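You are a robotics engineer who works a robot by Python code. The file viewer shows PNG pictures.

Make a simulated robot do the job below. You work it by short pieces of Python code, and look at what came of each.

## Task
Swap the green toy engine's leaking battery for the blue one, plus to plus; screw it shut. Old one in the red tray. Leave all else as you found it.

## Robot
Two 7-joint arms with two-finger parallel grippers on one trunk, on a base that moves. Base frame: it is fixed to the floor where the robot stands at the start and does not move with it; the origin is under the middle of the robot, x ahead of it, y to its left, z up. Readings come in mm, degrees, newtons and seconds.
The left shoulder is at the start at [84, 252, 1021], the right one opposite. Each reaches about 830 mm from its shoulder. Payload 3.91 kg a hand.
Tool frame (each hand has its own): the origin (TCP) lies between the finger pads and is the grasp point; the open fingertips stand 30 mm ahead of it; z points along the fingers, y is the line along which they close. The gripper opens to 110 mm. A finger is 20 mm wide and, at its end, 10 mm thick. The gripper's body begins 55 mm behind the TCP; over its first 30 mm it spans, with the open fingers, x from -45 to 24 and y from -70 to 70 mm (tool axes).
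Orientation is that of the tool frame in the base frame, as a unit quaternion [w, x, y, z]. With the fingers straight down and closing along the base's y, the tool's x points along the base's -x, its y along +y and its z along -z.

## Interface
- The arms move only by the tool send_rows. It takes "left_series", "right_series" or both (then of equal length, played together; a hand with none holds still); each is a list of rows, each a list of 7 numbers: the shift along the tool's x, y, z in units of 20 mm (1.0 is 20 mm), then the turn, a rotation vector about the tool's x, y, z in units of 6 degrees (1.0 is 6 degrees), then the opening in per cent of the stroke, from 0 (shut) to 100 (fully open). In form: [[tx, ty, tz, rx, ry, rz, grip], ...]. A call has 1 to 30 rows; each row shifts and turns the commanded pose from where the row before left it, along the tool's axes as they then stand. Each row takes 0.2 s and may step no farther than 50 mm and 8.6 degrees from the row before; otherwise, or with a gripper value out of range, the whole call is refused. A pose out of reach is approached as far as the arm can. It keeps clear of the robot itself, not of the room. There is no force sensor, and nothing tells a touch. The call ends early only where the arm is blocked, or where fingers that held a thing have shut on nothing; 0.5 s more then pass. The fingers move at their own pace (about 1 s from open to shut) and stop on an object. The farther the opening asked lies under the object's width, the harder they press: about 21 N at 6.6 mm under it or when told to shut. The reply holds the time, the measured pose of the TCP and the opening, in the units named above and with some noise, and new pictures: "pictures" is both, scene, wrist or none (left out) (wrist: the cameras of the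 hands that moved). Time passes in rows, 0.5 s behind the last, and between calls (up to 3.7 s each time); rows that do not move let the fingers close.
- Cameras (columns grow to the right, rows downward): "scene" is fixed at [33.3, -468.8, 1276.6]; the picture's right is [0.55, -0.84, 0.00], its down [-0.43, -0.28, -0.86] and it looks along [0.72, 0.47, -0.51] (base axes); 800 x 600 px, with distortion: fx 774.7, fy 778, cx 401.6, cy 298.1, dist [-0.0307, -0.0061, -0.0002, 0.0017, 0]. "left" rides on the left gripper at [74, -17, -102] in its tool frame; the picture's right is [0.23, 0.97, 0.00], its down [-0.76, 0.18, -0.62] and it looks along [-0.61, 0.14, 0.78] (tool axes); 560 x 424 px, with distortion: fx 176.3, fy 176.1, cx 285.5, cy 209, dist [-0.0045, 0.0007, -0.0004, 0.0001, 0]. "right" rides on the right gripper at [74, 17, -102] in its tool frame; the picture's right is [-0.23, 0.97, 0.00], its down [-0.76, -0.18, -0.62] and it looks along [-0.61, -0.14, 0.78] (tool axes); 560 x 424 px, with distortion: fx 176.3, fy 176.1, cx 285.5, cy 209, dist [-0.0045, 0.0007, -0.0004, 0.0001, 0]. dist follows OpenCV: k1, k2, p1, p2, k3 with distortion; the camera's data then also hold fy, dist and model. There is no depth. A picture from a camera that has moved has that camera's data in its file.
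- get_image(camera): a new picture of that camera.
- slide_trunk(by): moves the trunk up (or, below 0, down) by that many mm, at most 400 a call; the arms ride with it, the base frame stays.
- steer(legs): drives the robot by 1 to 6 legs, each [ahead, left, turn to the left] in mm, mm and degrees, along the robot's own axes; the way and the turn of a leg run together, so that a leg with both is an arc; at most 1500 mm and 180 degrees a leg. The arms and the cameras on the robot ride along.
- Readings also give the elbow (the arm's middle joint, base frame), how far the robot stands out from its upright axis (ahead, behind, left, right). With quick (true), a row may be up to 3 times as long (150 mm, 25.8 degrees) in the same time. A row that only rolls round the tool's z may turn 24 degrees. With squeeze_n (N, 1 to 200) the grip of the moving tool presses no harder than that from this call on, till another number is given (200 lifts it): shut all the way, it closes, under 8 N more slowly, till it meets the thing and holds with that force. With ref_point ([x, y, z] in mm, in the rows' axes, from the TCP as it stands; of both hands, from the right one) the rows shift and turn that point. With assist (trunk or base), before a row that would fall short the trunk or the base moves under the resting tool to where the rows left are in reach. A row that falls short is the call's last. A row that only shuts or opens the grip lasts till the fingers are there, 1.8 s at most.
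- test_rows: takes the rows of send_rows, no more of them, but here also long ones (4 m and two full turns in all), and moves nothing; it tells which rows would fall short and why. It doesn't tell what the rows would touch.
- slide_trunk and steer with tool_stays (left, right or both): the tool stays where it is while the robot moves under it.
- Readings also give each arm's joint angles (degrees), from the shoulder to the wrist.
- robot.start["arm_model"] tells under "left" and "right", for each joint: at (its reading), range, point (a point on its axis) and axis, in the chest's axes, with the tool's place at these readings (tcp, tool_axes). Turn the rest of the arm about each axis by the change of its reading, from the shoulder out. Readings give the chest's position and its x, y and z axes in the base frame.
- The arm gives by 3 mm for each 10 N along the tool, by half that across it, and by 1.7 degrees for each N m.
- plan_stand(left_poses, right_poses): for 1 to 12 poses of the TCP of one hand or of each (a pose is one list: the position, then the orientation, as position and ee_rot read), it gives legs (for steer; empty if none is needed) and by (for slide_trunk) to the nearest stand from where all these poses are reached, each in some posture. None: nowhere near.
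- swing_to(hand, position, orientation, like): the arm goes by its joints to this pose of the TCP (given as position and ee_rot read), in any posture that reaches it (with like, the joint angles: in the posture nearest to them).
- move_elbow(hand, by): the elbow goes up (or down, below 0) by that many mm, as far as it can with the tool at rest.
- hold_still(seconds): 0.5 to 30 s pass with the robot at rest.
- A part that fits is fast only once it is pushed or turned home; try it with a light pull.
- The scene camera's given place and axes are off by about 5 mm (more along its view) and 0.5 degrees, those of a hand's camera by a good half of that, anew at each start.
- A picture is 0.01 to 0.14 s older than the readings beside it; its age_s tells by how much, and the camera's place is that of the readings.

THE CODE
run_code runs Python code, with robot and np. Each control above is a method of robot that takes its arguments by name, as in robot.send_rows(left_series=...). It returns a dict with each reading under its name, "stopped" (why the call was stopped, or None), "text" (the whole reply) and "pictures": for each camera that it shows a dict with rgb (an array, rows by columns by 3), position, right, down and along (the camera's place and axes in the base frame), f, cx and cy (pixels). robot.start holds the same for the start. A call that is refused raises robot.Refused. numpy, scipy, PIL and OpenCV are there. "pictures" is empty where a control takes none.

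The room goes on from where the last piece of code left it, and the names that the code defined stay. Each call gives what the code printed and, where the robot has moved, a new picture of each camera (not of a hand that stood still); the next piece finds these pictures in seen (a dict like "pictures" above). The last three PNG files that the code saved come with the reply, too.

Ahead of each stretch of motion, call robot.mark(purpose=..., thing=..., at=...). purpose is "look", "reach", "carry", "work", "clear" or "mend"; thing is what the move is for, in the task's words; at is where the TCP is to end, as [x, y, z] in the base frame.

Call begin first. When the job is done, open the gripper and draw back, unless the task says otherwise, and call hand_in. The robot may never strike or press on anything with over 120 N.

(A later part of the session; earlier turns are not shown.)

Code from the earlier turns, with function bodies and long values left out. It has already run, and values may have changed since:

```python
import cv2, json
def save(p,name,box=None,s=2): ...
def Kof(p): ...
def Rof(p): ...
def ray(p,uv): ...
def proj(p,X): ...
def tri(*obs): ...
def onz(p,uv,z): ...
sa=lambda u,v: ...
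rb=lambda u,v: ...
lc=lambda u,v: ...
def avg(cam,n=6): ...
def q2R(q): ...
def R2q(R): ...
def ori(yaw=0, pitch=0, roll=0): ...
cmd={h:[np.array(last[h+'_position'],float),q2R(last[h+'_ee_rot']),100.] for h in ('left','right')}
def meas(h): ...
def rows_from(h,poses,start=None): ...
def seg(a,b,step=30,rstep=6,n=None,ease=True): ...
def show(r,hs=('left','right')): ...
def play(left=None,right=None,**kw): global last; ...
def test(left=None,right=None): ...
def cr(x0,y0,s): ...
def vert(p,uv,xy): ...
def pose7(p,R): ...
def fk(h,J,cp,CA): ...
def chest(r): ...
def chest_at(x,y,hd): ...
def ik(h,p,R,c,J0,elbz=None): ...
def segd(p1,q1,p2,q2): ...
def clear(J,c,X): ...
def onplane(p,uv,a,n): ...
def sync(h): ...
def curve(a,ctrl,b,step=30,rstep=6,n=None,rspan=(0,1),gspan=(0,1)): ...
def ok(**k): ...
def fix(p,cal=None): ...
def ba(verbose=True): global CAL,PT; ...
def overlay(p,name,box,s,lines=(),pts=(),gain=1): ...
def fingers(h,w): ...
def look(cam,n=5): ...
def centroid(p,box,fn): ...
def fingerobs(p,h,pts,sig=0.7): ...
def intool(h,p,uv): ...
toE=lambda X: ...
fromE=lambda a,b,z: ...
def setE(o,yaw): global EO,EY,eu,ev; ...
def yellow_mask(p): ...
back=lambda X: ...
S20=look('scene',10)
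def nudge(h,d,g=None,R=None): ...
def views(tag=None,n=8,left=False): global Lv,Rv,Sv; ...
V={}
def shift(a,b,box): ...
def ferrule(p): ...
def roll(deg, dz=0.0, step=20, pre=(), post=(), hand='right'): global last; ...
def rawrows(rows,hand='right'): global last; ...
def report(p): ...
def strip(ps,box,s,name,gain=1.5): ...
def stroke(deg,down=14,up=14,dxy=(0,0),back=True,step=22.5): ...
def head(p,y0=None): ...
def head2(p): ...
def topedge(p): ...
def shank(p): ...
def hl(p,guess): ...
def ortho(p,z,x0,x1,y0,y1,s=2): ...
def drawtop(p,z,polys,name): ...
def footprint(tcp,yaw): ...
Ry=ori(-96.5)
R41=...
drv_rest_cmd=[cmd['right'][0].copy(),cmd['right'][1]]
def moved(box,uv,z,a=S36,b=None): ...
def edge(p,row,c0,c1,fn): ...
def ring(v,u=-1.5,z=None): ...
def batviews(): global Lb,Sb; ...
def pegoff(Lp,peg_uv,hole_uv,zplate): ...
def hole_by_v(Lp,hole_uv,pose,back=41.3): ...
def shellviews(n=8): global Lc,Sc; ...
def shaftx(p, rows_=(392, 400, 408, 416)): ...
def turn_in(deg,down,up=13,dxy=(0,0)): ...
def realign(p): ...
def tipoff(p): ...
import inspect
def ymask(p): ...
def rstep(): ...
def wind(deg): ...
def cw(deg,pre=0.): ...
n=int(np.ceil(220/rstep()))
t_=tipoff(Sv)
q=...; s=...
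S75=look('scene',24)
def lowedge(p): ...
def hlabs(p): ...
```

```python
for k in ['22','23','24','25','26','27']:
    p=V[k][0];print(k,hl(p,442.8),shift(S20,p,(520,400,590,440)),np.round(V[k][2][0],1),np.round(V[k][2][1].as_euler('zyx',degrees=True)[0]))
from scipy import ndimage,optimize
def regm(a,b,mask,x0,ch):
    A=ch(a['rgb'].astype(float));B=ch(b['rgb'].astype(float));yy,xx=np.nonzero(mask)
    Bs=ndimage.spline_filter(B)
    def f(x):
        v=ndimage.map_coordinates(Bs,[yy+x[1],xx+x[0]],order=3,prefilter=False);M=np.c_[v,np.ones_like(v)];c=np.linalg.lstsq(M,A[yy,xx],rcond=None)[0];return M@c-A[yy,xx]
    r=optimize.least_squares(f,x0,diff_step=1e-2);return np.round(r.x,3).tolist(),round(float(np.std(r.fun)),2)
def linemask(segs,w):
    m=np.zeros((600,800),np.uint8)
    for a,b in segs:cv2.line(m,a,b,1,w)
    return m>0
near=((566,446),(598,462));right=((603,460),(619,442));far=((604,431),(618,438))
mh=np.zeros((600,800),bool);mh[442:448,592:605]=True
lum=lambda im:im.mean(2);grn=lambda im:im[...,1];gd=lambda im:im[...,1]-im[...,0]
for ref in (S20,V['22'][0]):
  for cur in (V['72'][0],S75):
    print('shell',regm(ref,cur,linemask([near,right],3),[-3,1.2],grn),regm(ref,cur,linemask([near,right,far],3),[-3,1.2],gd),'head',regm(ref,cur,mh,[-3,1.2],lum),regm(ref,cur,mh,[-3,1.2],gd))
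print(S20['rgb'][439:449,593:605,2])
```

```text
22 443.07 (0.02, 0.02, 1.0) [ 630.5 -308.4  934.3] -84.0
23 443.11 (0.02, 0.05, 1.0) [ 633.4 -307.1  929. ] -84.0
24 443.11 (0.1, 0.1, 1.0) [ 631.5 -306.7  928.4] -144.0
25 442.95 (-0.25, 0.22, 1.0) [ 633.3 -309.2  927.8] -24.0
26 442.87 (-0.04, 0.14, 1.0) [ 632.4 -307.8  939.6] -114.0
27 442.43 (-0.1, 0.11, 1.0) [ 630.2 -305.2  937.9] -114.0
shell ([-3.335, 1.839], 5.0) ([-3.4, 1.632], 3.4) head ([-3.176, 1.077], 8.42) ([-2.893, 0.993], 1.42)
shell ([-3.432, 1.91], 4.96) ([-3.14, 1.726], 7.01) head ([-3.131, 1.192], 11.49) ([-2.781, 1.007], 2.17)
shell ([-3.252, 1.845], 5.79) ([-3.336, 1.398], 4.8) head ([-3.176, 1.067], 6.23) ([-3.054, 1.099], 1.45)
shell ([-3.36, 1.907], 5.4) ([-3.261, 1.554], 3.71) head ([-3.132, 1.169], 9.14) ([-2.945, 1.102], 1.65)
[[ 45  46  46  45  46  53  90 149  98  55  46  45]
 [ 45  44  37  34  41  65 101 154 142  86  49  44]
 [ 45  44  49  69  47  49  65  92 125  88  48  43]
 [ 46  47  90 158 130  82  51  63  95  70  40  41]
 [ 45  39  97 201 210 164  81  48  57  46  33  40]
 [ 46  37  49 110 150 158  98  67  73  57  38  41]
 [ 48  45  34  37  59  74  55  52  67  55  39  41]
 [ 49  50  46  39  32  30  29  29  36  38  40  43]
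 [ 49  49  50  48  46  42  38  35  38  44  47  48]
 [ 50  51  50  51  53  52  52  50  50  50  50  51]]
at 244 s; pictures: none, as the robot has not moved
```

```python
cw(95,2.0)
views('76',16);print(tipoff(Sv));q,s=realign(Sv);print(hl(q,442.7),s)
for k in ['67','71','76']:
    p=V[k][0];print(k,lowedge(p),hlabs(p),shift(V['67'][0],p,(560,445,625,466)));print(p['rgb'][440:450,590:602,2])
strip([V[k][0] for k in ['67','71','76']],(584,425,608,455),18,'b.png',1.5)
strip([V[k][1] for k in ['67','71','76']],(265,125,305,235),7,'a.png',1.5)
```

```text
t 245.7 stopped None
  left [ 642.9 -171.9  792.6] err [ 0.3 -1.6  2.1] rot err [-0.   0.1  0.1] w 51.5 J [112.3, 58.8, -92.0, 98.3, 125.9, -45.8, -62.6] elb [468.4, 206.8, 981.1]
  right [ 630.8 -306.2  930.1] err [-1.5 -1.2  6. ] rot err [0. 0. 0.] w 26.8 J [131.5, -6.9, -81.8, 55.3, 91.7, -100.0, 163.1] elb [403.5, -505.2, 1062.8]
1.65
442.65 (-3.16, 1.14, 1.0)
67 2.225 (594.04, 443.69, 936) (0.0, 0.0, 1.0)
[[ 43  42  40  32  25  19  16  19  21  25  32  35]
 [ 43  39  35  32  18  19  18  21  18  22  30  36]
 [ 43  44  69 101  73  31  15  15  10  17  29  34]
 [ 43  49 107 180 162 109  51  23  24  28  30  34]
 [ 44  39  69 142 189 193 112  53  51  44  34  35]
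 [ 44  40  36  62 105 137  86  54  55  46  34  34]
 [ 46  44  38  31  38  56  42  36  36  33  31  35]
 [ 46  46  44  39  31  29  28  30  31  34  38  40]
 [ 47  48  48  48  43  38  35  38  41  44  45  47]
 [ 49  48  48  50  47  47  50  49  47  47  47  48]]
71 2.375 (593.71, 444.14, 865) (-0.12, 0.18, 0.99)
[[ 43  43  44  40  34  22  18  19  20  28  36  35]
 [ 43  40  35  25  19  19  21  20  19  28  37  36]
 [ 42  41  51  57  28  13  19  18  12  20  32  36]
 [ 43  51  98 142 115  60  22  12  12  19  28  35]
 [ 43  47 111 196 206 136  58  35  46  33  27  34]
 [ 43  37  61 123 158 140  84  70  89  54  30  34]
 [ 45  42  36  45  65  70  51  53  68  43  30  35]
 [ 47  48  44  36  30  30  30  29  31  30  37  41]
 [ 49  50  51  49  45  39  36  34  35  41  46  48]
 [ 50  50  51  51  49  51  53  52  51  50  49  50]]
76 2.574 (593.69, 444.17, 816) (-0.24, 0.19, 0.99)
[[ 43  42  43  41  39  43  39  27  24  31  36  35]
 [ 43  40  34  29  30  43  38  25  23  31  37  35]
 [ 43  42  51  52  32  37  33  22  19  27  33  35]
 [ 44  52 100 134 104  58  29  20  21  26  29  35]
 [ 44  45 111 192 192 126  57  41  48  34  28  34]
 [ 44  35  61 124 154 137  84  70  82  49  31  34]
 [ 46  40  35  47  66  71  53  52  63  40  31  36]
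 [ 48  46  42  34  28  29  28  29  32  31  38  41]
 [ 49  48  50  47  42  36  33  34  37  44  46  47]
 [ 50  49  51  50  52  53  53  52  51  50  48  49]]
at 246 s; pictures: scene, right, v.png, b.png, a.png
```

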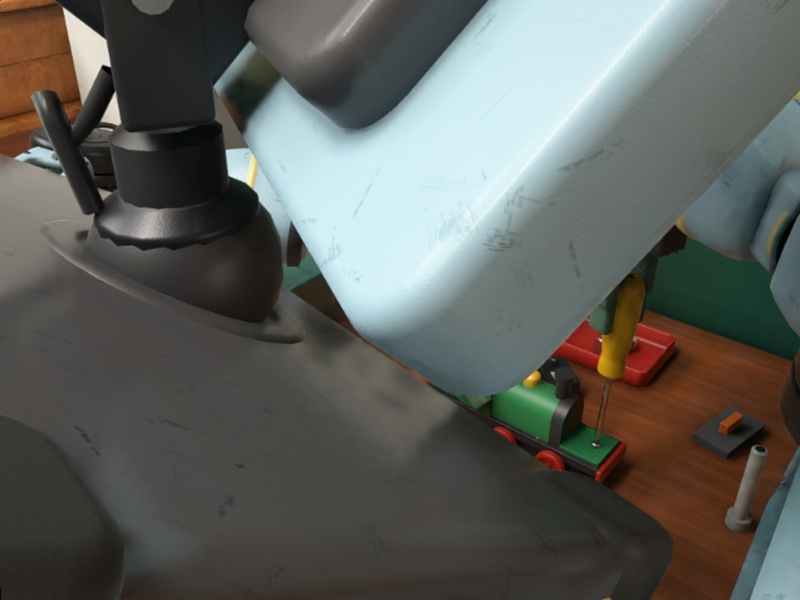

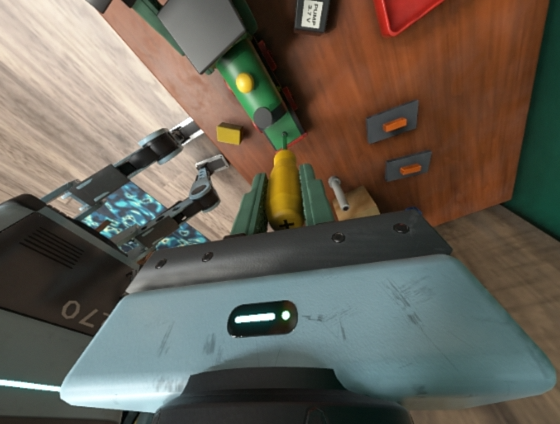

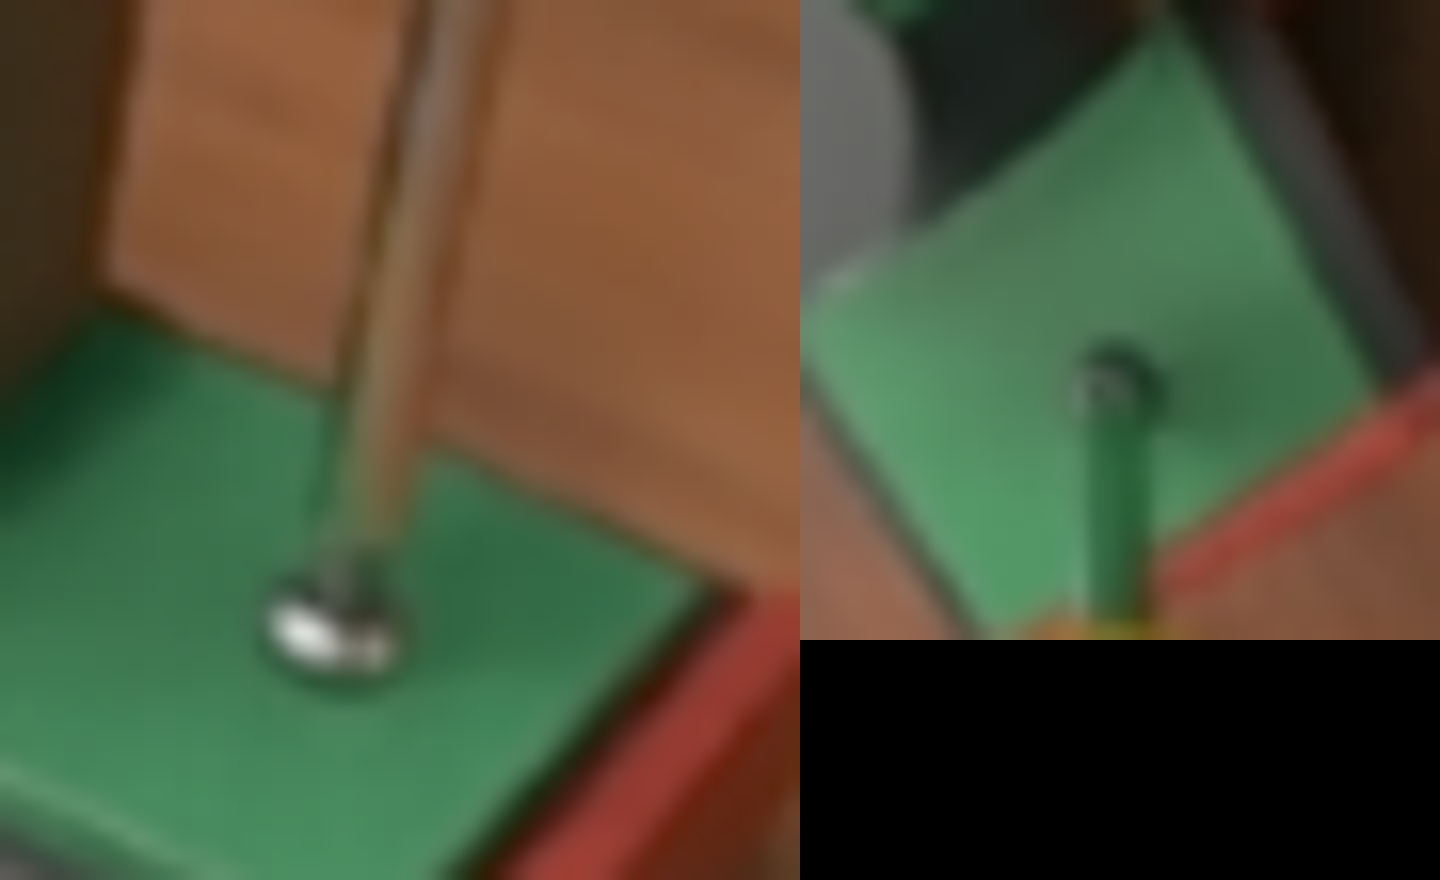

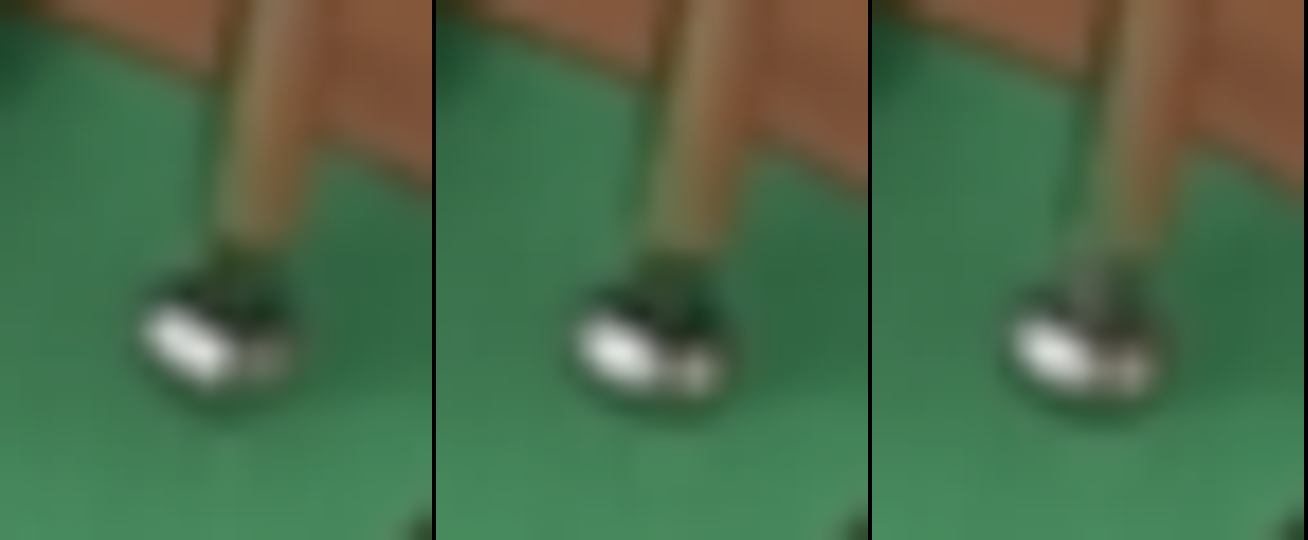

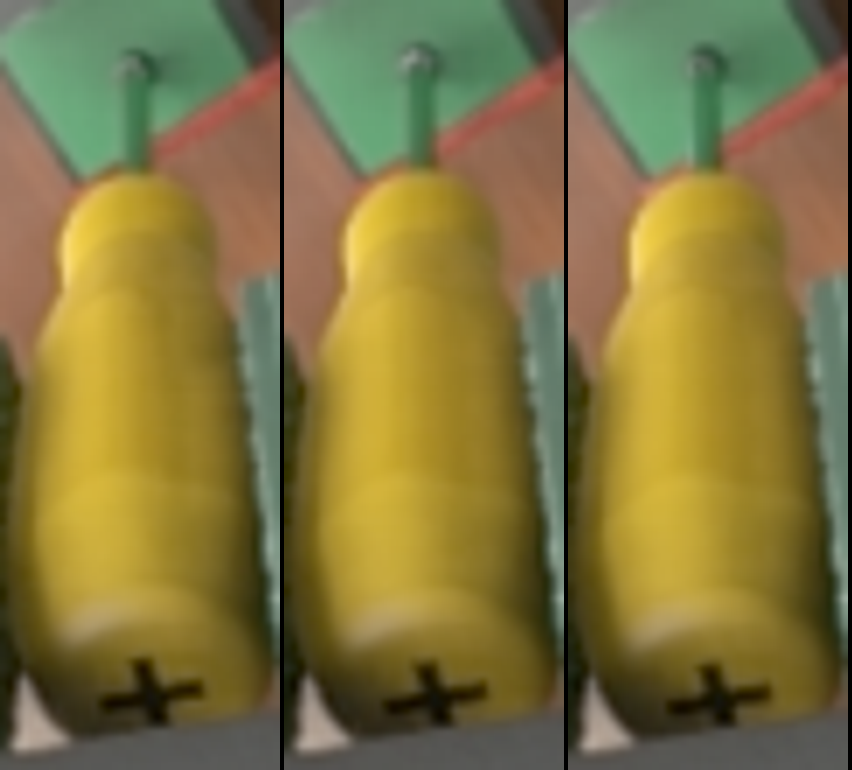

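```python
robot.mark(purpose="work",thing="green toy engine's shell (light pull to check it is screwed shut)",at=[643,-171,797])
Lb=look('left',6)
play(right=[nudge('right',[0,0,z]) for z in (8,20,32,42)],left=[nudge('left',[0,0,z]) for z in (0,0,3.5,7)])
S77=look('scene',12);L77=look('left',6)
a=V['76'][0]
for nm,box in [('boiler',(520,400,575,440)),('bumper',(603,450,630,482)),('wheel',(535,448,565,464)),('plate',(562,440,588,460))]:
    print(nm,shift(a,S77,box))
strip([a,S77],(470,360,640,490),5,'b.png',1.4)
```

```text
t 246.8 stopped None
  left [ 643.5 -171.9  795.3] err [ 0.9 -1.6 -2.2] rot err [ 0.4  0.2 -0.1] w 51.5 J [113.0, 58.9, -91.9, 98.7, 125.4, -46.5, -61.7] elb [469.5, 207.7, 982.1]
  right [ 628.8 -306.2  965.8] err [-3.5 -1.2 -0.3] rot err [ 0.2 -0.   0.1] w 26.8 J [134.7, -7.8, -79.4, 53.0, 92.6, -103.3, 162.1] elb [398.0, -502.5, 1086.4]
boiler (-0.37, -1.8, 1.0)
bumper (-1.07, -0.83, 0.98)
wheel (-0.82, -1.81, 0.96)
plate (-0.8, -1.72, 0.98)
at 247 s; pictures: scene, right, left, b.png
```

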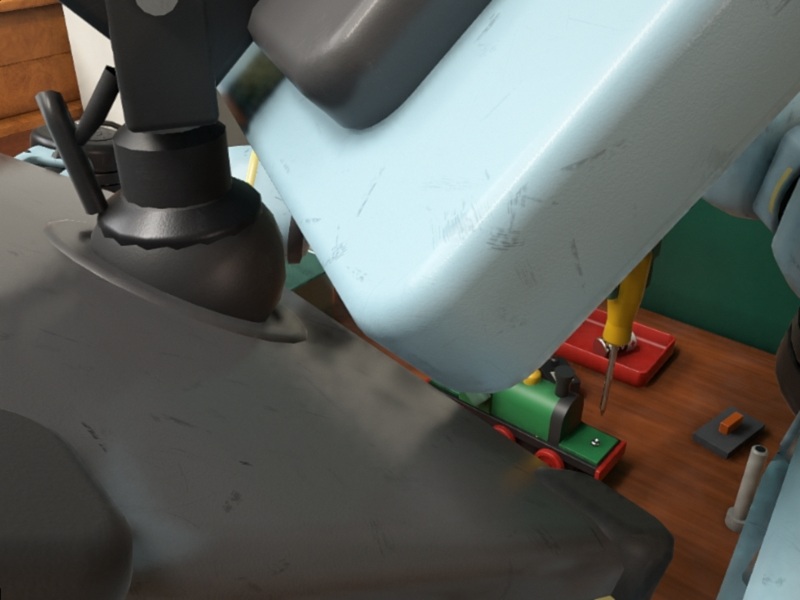

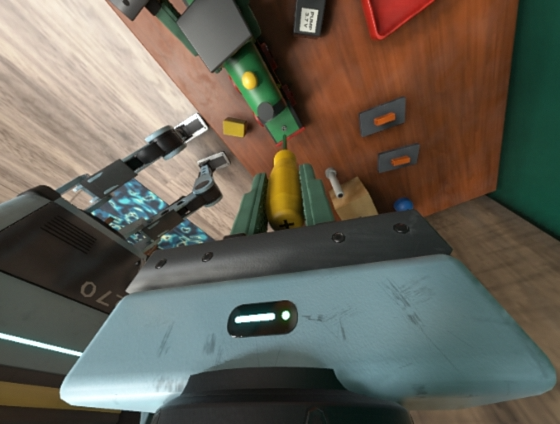

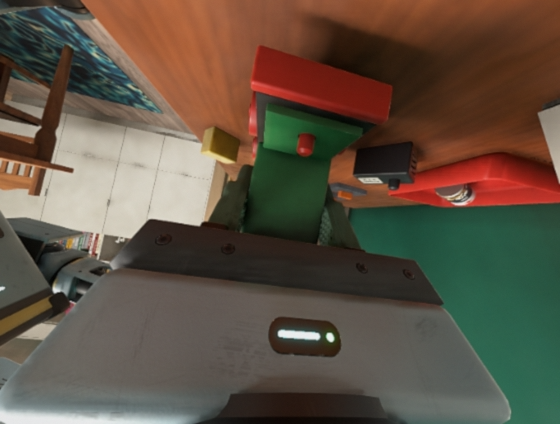

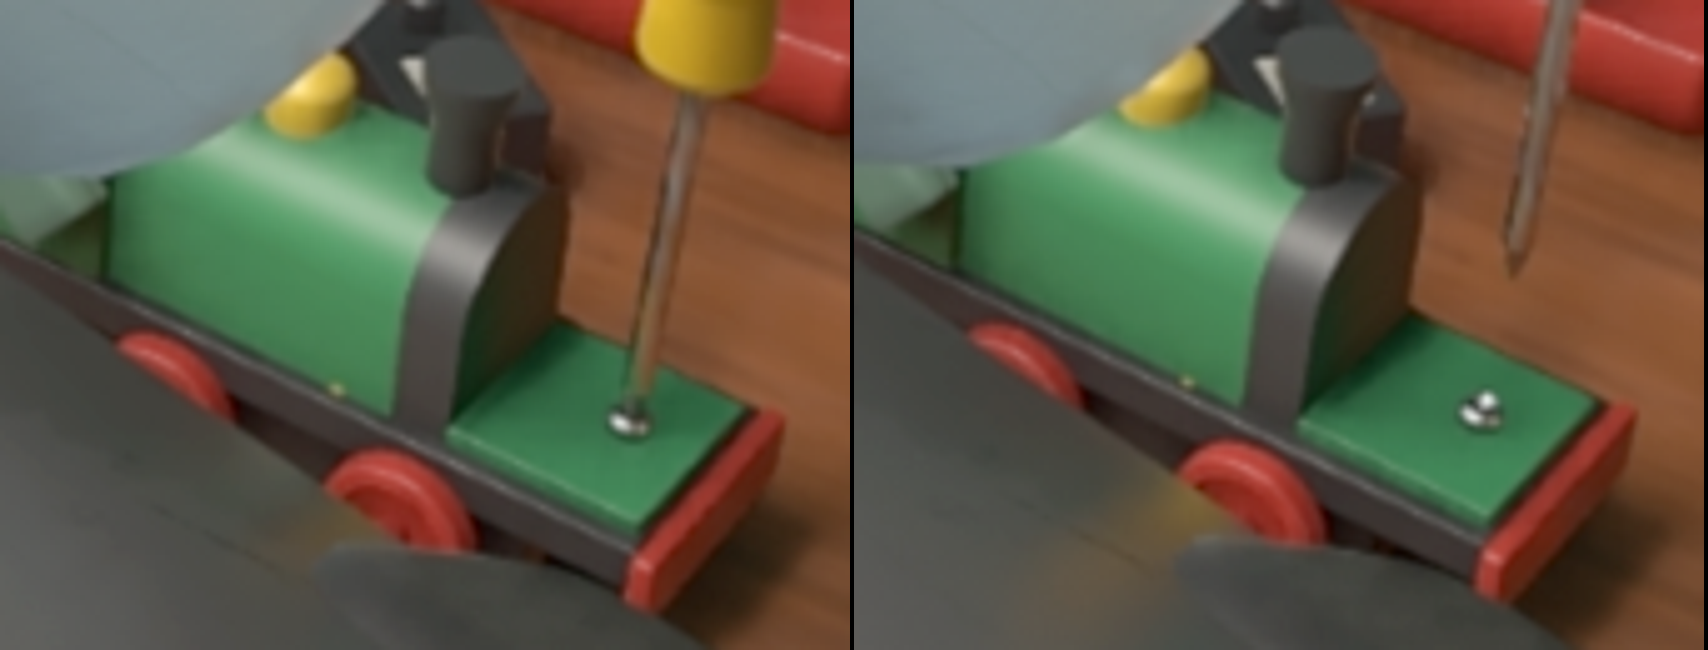

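```python
strip([S20,S77],(470,360,640,490),5,'b.png',1.4)
strip([Lb,L77],(220,30,420,200),4,'a.png',1.4)
ref=S20;cur=S77
print('shell',regm(ref,cur,linemask([near,right],3),[-4,-0.3],grn),regm(ref,cur,linemask([near,right,far],3),[-4,-0.3],gd),'head',regm(ref,cur,mh,[-4,-0.3],lum),regm(ref,cur,mh,[-4,-0.3],gd))
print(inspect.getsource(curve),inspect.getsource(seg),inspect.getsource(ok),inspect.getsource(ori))
print(cmd['right'][0],Ry.as_matrix(),drv_rest_cmd,cmd['left'][1].as_matrix())
save(R41,'r.png')
```

```text
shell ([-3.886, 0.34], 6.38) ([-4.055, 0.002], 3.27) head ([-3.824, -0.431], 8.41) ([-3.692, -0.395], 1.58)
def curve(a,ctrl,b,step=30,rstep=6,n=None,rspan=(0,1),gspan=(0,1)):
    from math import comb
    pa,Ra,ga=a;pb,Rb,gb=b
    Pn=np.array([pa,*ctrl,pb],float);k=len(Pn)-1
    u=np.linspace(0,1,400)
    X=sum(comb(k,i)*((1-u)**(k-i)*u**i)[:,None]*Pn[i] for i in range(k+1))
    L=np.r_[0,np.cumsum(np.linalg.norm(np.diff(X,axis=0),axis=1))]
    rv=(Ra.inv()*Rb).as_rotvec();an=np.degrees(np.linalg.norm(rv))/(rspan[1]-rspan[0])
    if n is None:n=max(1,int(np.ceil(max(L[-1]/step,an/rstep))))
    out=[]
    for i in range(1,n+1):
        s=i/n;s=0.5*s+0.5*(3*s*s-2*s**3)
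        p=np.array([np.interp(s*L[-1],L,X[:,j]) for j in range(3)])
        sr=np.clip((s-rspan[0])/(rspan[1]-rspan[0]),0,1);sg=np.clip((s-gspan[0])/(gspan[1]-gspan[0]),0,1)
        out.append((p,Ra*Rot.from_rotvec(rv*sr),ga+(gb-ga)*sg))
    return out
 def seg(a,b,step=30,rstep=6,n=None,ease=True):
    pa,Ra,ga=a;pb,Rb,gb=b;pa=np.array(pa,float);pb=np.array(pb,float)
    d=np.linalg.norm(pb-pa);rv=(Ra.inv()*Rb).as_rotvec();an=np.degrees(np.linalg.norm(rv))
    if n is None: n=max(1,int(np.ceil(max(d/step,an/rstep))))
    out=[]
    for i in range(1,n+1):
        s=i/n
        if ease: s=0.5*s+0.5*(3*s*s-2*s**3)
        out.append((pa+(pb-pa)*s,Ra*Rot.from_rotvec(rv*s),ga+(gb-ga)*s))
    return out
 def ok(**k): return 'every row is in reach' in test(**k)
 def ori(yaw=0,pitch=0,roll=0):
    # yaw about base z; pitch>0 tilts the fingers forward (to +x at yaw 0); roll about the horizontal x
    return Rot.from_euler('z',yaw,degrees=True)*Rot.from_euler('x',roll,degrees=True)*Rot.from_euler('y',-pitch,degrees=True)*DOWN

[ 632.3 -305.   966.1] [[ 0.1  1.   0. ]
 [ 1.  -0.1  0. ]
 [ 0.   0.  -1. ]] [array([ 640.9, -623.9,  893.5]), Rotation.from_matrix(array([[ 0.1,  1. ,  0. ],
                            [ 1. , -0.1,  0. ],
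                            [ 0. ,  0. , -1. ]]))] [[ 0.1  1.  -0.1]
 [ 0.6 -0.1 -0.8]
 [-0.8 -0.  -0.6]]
at 247 s; pictures: b.png, a.png, r.png
```

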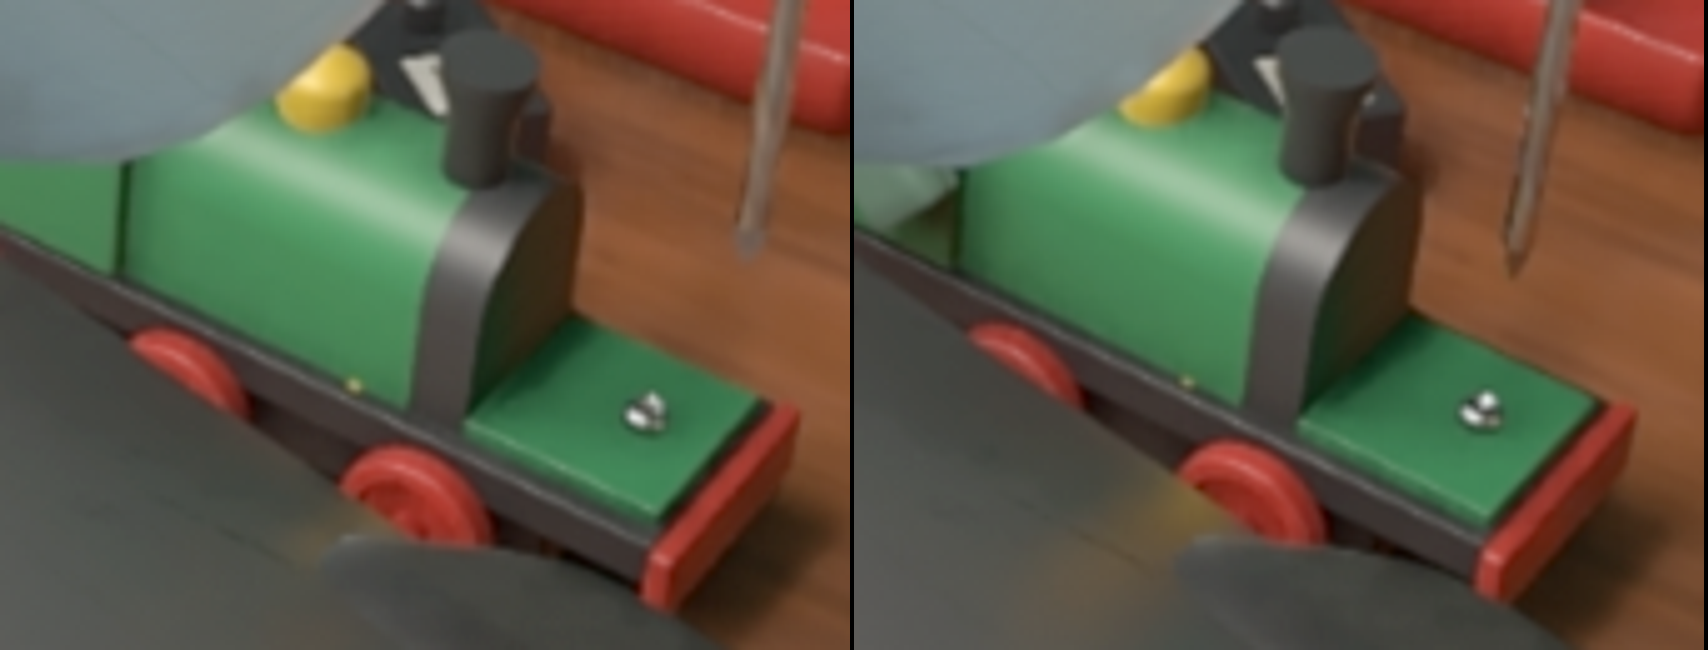

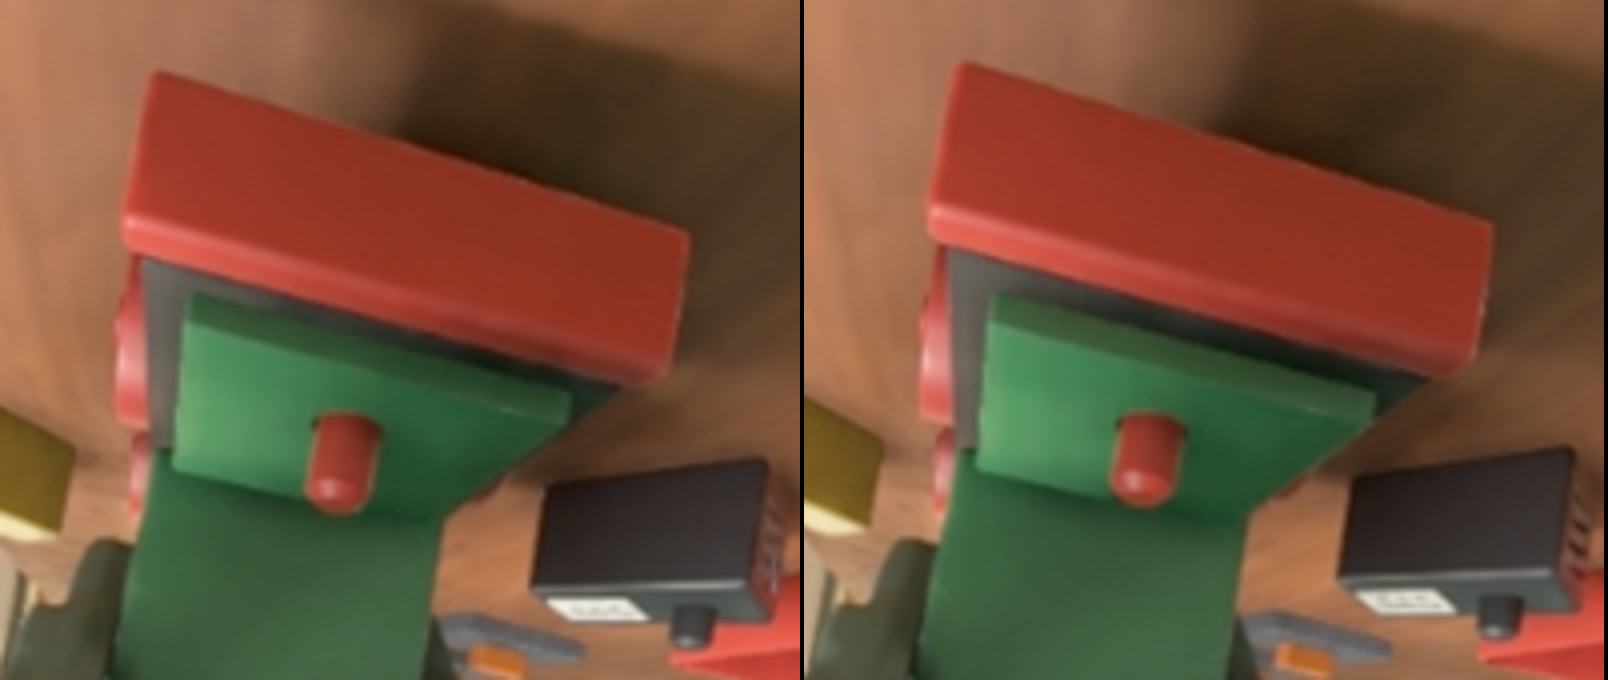

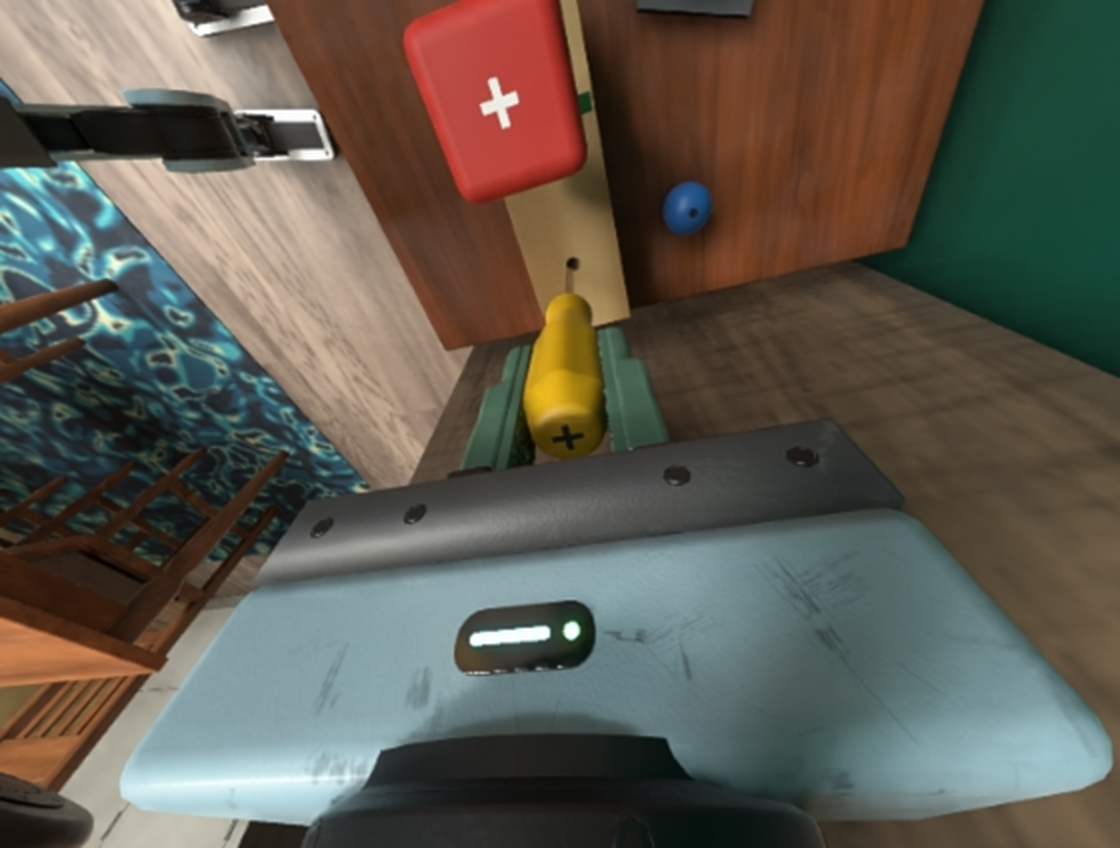

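```python
print(tri((fix(V['65'][1]),(186,183)),(fix(V['73'][1]),(222,208)),(fix(V['75'][1]),(415,140))))
pL,RL,gL=cmd['left'];zL=RL.apply([0,0,1])
p1=pL+[0,0,-5];p2=p1-zL*60;p3=p1-zL*85+[-45,0,70]
Lrows=[(pL+[0,0,-3],RL,gL),(p1,RL,gL),(p1,RL,66)]+curve((p1,RL,66),[p2,p1-zL*95],(p3,RL,66),n=7)
Rrows=curve(tuple(cmd['right']),[[560,-430,995],[553,-640,988]],(np.array([642.5,-625,966.]),Ry,0),n=16)
print(ok(left=Lrows),ok(right=Rrows));print(np.round([r[0] for r in Lrows]));print(np.round([r[0] for r in Rrows]))
```

```text
(array([ 767.5, -131. ,  727.5]), [2.1, 0.8, 2.4])
every row is in reach
every row is in reach
True True
[[ 643. -170.  794.]
 [ 643. -170.  792.]
 [ 643. -170.  792.]
 [ 644. -158.  803.]
 [ 645. -141.  818.]
 [ 644. -123.  838.]
 [ 638. -110.  862.]
 [ 626. -105.  885.]
 [ 614. -104.  904.]
 [ 605. -106.  917.]]
[[ 626. -317.  969.]
 [ 618. -332.  972.]
 [ 610. -351.  975.]
 [ 602. -372.  978.]
 [ 594. -397.  980.]
 [ 588. -423.  982.]
 [ 582. -450.  984.]
 [ 579. -479.  985.]
 [ 577. -508.  985.]
 [ 577. -536.  985.]
 [ 581. -563.  983.]
 [ 588. -587.  981.]
 [ 598. -607.  978.]
 [ 613. -621.  974.]
 [ 629. -626.  969.]
 [ 642. -625.  966.]]
at 247 s; pictures: scene
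```

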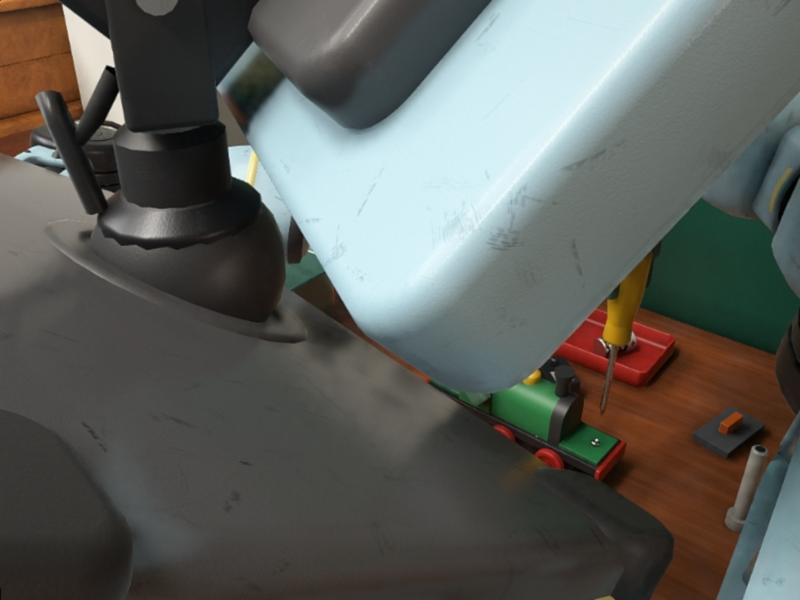

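```python
robot.mark(purpose="clear",thing="green toy engine",at=[float(x) for x in p3])
play(left=Lrows)
S78=look('scene',8);L78=look('left',6)
print(shift(S20,S78,(520,400,590,440)))
```

```text
t 249.4 stopped None
  left [ 606.  -104.1  917.2] err [0.9 1.5 0.1] rot err [ 0.1 -0.1 -0.1] w 72.4 J [123.2, 73.6, -85.4, 110.2, 129.2, -59.3, -54.2] elb [412.3, 267.0, 1022.2]
(-3.38, 1.0, 1.0)
at 249 s; pictures: scene, left
```

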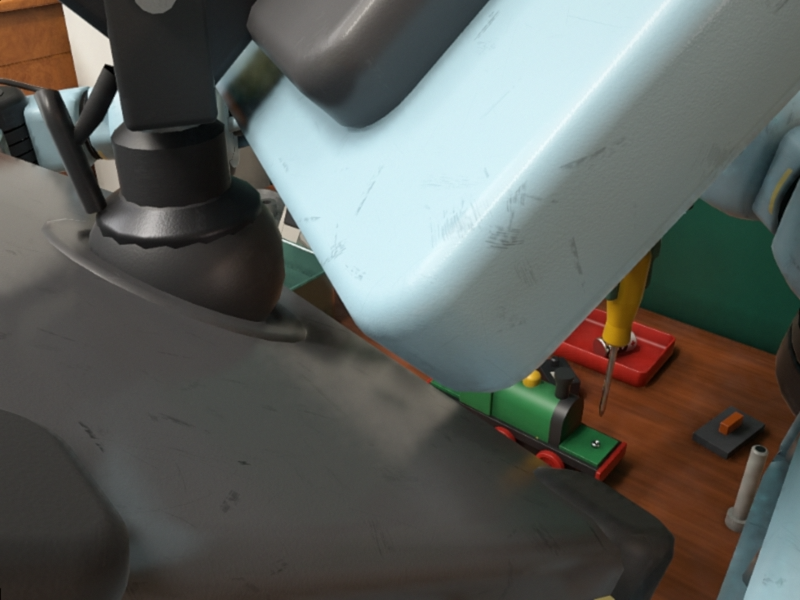

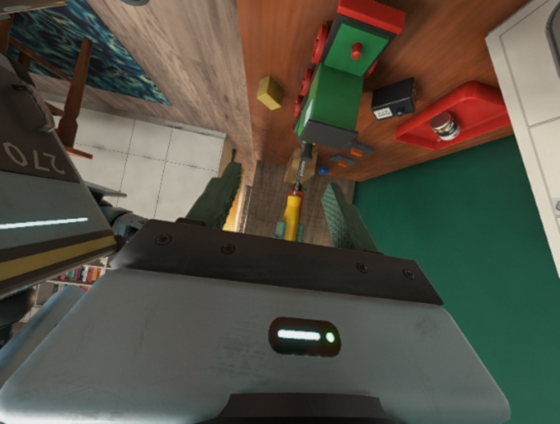

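```python
robot.mark(purpose="carry",thing="yellow screwdriver, back into its block",at=[640,-625,895])
play(right=Rrows)
R79=look('right',10);m=meas('right')
overlay(R79,'a.png',(265,110,305,150),20,gain=1.2)
strip([R41,R79],(255,105,315,235),7,'b.png',1.2)
```

```text
t 253.1 stopped None
  right [ 642.9 -625.6  966.7] err [ 0.4 -0.6  0.7] rot err [-0.3  0.   0. ] w 26.8 J [135.0, 23.0, -86.0, 52.3, 92.7, -102.6, 110.6] elb [342.2, -668.7, 1088.3]
at 253 s; pictures: scene, right, a.png, b.png
```

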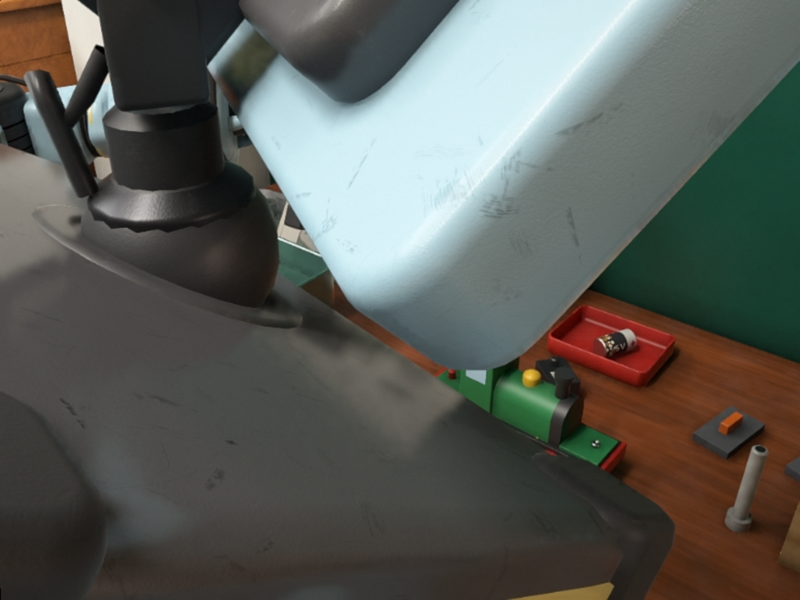

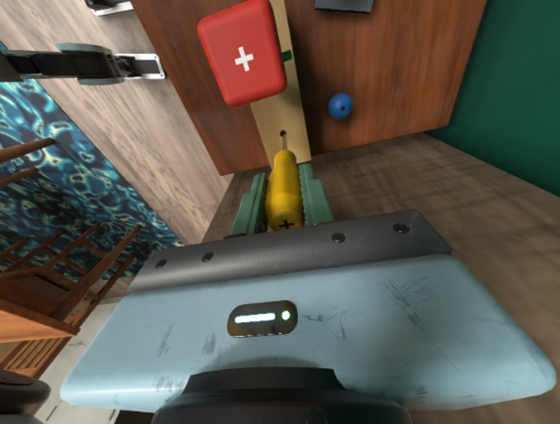

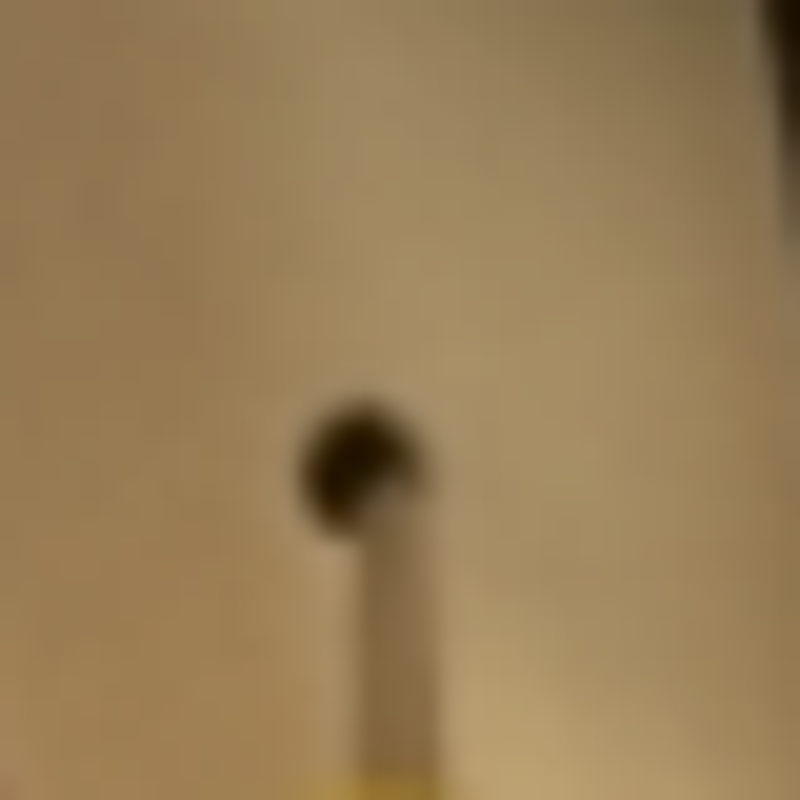

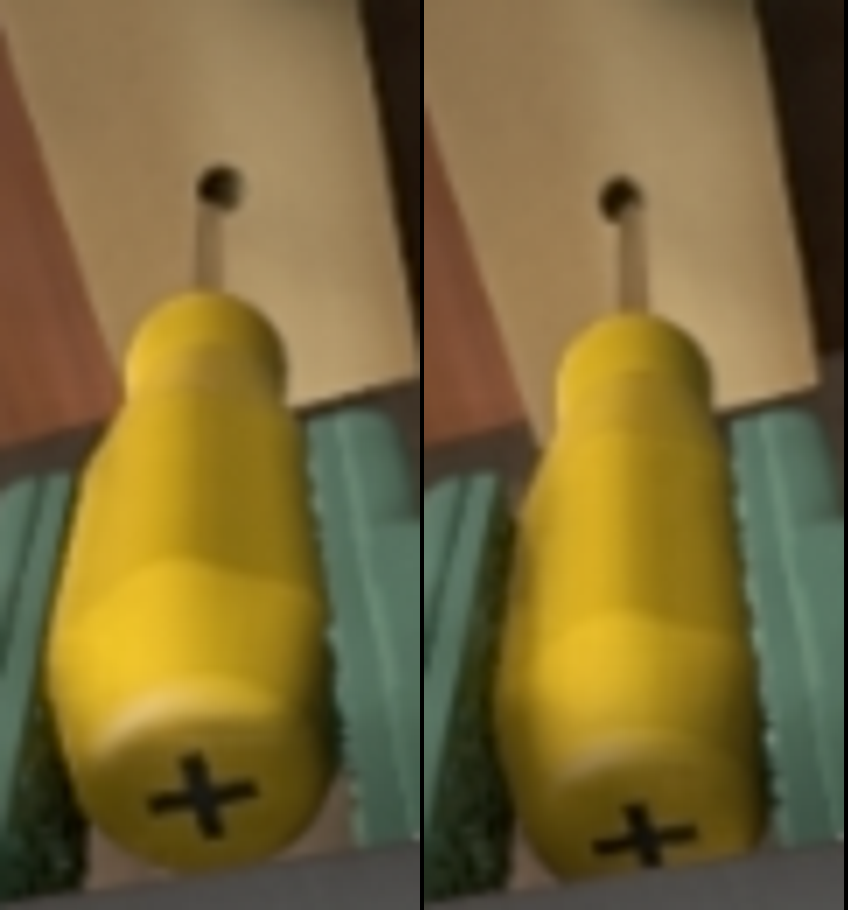

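```python
f=fix(R79);hole=onz(f,(282.75,133.1),790.5);tp=onz(f,(284.2,134.4),m[0][2]-165);d=hole-tp;print(hole,tp,d)
d[2]=0
assert np.linalg.norm(d)<5
rows=[nudge('right',d+[0,0,-4])]+[nudge('right',d+[-0.7*z/73,0.9*z/73,-z]) for z in (11,20,32,45,57,66,71,73)]
play(right=rows)
R80=look('right',8)
strip([R79,R80],(235,95,335,235),7,'b.png',1.2)
```

```text
[ 636.9 -628.   790.5] [ 639.5 -627.6  801.7] [ -2.6  -0.4 -11.2]
t 255.2 stopped stopped in row 9 (right hand): the arm was blocked; the commanded pose is now the measured one
  right [ 637.  -623.4  897.8] err [-2.2  1.1  4.8] rot err [-0.5 -0.3  0. ] w 27.1 J [128.2, 26.3, -85.9, 59.7, 89.7, -96.7, 114.1] elb [340.3, -686.8, 1050.9]
t: 255.2
left_position: [606.0, -104.5, 916.2]
left_ee_rot: [0.283, 0.677, 0.602, -0.316]
left_gripper_width: 72.4
left_joint angles: [122.2, 73.4, -85.8, 110.0, 129.2, -58.6, -55.1]
left_elbow: [415.5, 266.0, 1025.4]
right_position: [637.0, -623.4, 897.8]
right_ee_rot: [0.005, 0.746, 0.666, -0.001]
right_gripper_width: 27.1
right_joint angles: [128.2, 26.3, -85.9, 59.7, 89.7, -96.7, 114.1]
right_elbow: [340.3, -686.8, 1050.9]
right joints allow a turn about the tool's z of: [60.0, -280.0]
trunk travel left (down, up): [-288.0, 226.0]
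robot x, y, heading: [55.6, -219.2, -16.1]
stands out: [724.0, 318.0, 631.0, 442.0]
chest position: [124.8, -236.9, 1038.7]
chest axes: [[0.7956, -0.2257, -0.5622], [0.2725, 0.9621, -0.0005], [0.541, -0.1528, 0.827]]
stopped in row 9 (right hand): the arm was blocked; the commanded pose is now the measured one
at 255 s; pictures: scene, right, b.png
```

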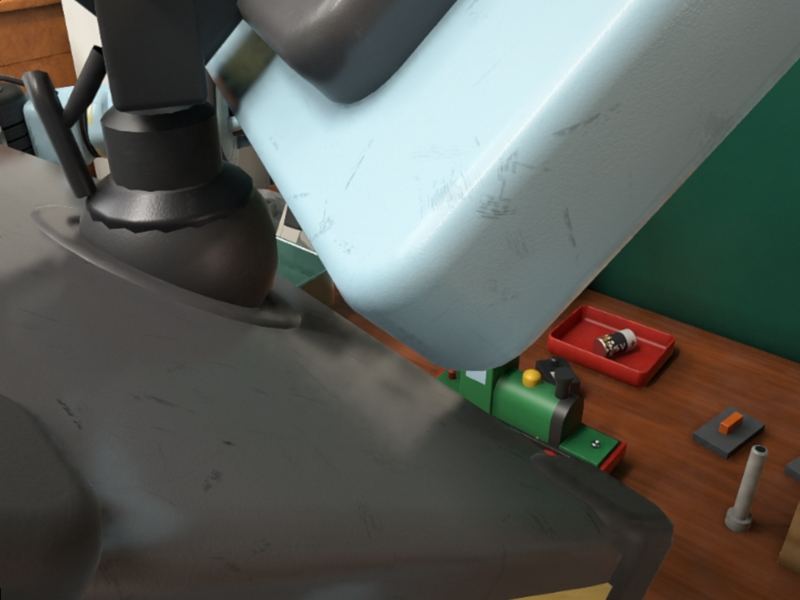

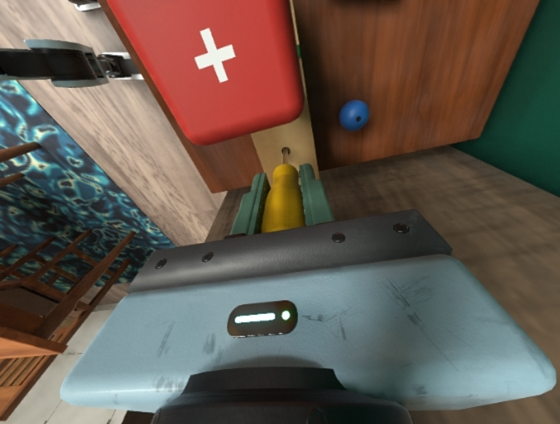

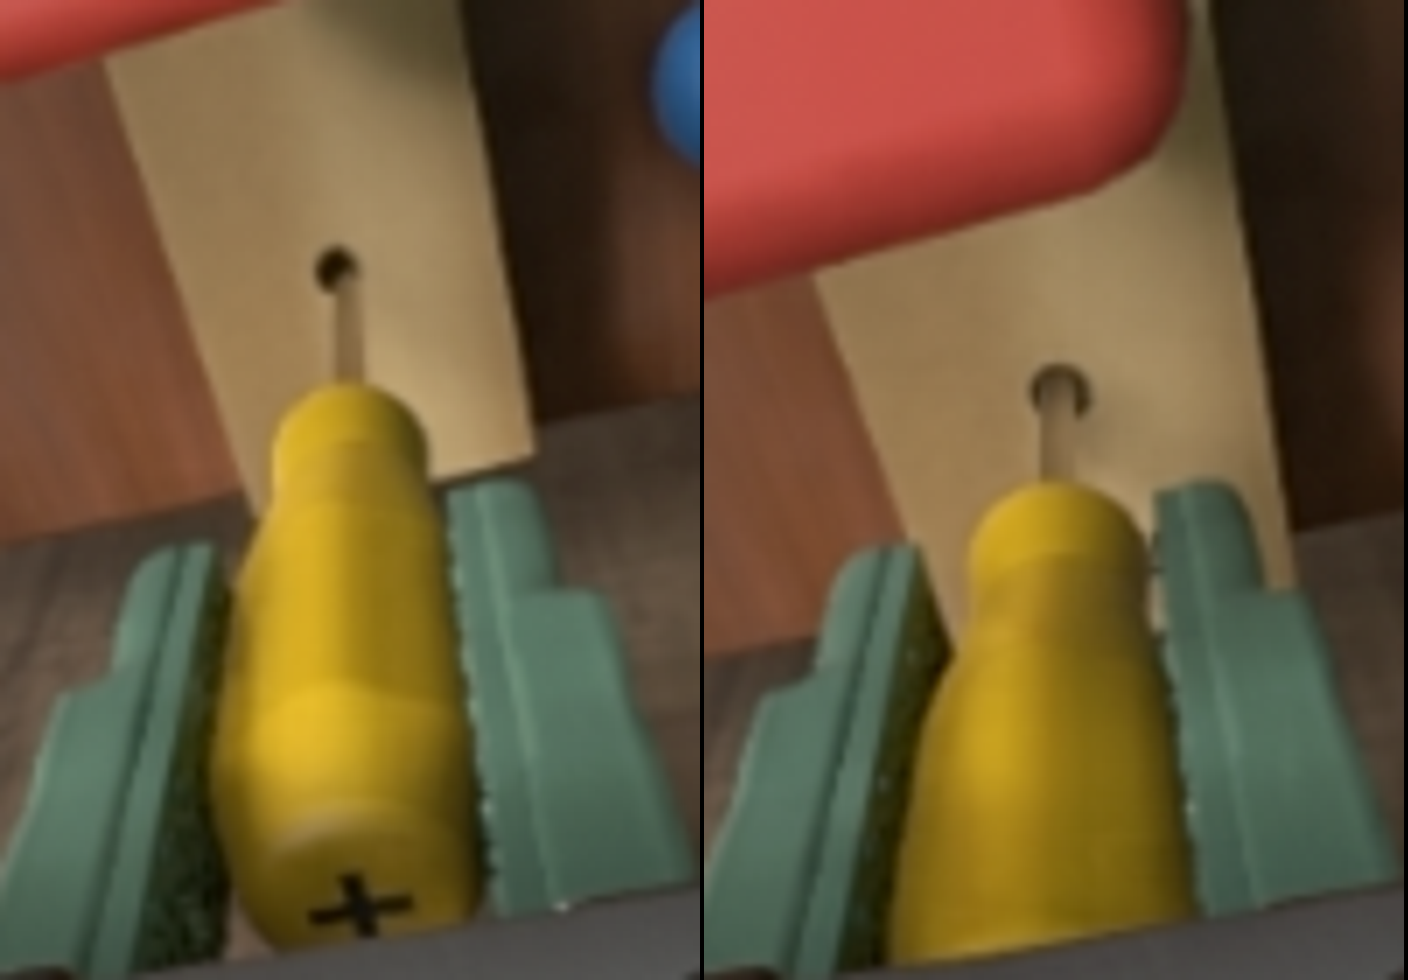

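```python
names=[k for k,v in globals().items() if isinstance(v,dict) and 'rgb' in v and 'position' in v]
for k in names:
    v=globals()[k]
    if v['rgb'].shape[0]==424 and v['position'][1]<-440: print(k,np.round(v['position']),np.round(v['along'],2))
print(onz(fix(R80),(285.5,150.6),790.5))
L80=look('left',8);overlay(L80,'l.png',(270,120,340,240),8,gain=1.4);save(R80,'r.png')
```

```text
R4 [ 614. -556. 1087.] [ 0.2 -0.6 -0.8]
R5 [ 668. -555. 1034.] [-0.2 -0.6 -0.8]
R6 [ 666. -554.  988.] [-0.2 -0.6 -0.8]
R7 [ 667. -555.  988.] [-0.2 -0.6 -0.8]
R8 [ 668. -555. 1071.] [-0.2 -0.6 -0.8]
R17 [ 272. -536.  984.] [ 0.6 -0.2 -0.8]
R18 [ 274. -536.  902.] [ 0.6 -0.2 -0.8]
R19 [ 271. -531.  899.] [ 0.6 -0.2 -0.8]
R41 [ 663. -557. 1067.] [-0.2 -0.6 -0.8]
R42 [ 663. -553.  997.] [-0.2 -0.6 -0.8]
R46 [ 662. -555. 1062.] [-0.2 -0.6 -0.8]
f [ 667. -555. 1074.] [-0.2 -0.6 -0.8]
R54 [ 663. -553. 1062.] [-0.2 -0.6 -0.8]
R55 [ 663. -551.  999.] [-0.2 -0.6 -0.8]
R56 [ 662. -552. 1081.] [-0.2 -0.6 -0.8]
R79 [ 667. -554. 1071.] [-0.2 -0.6 -0.8]
R80 [ 663. -551. 1000.] [-0.2 -0.6 -0.8]
[ 637.3 -628.2  790.5]
at 255 s; pictures: l.png, r.png
```

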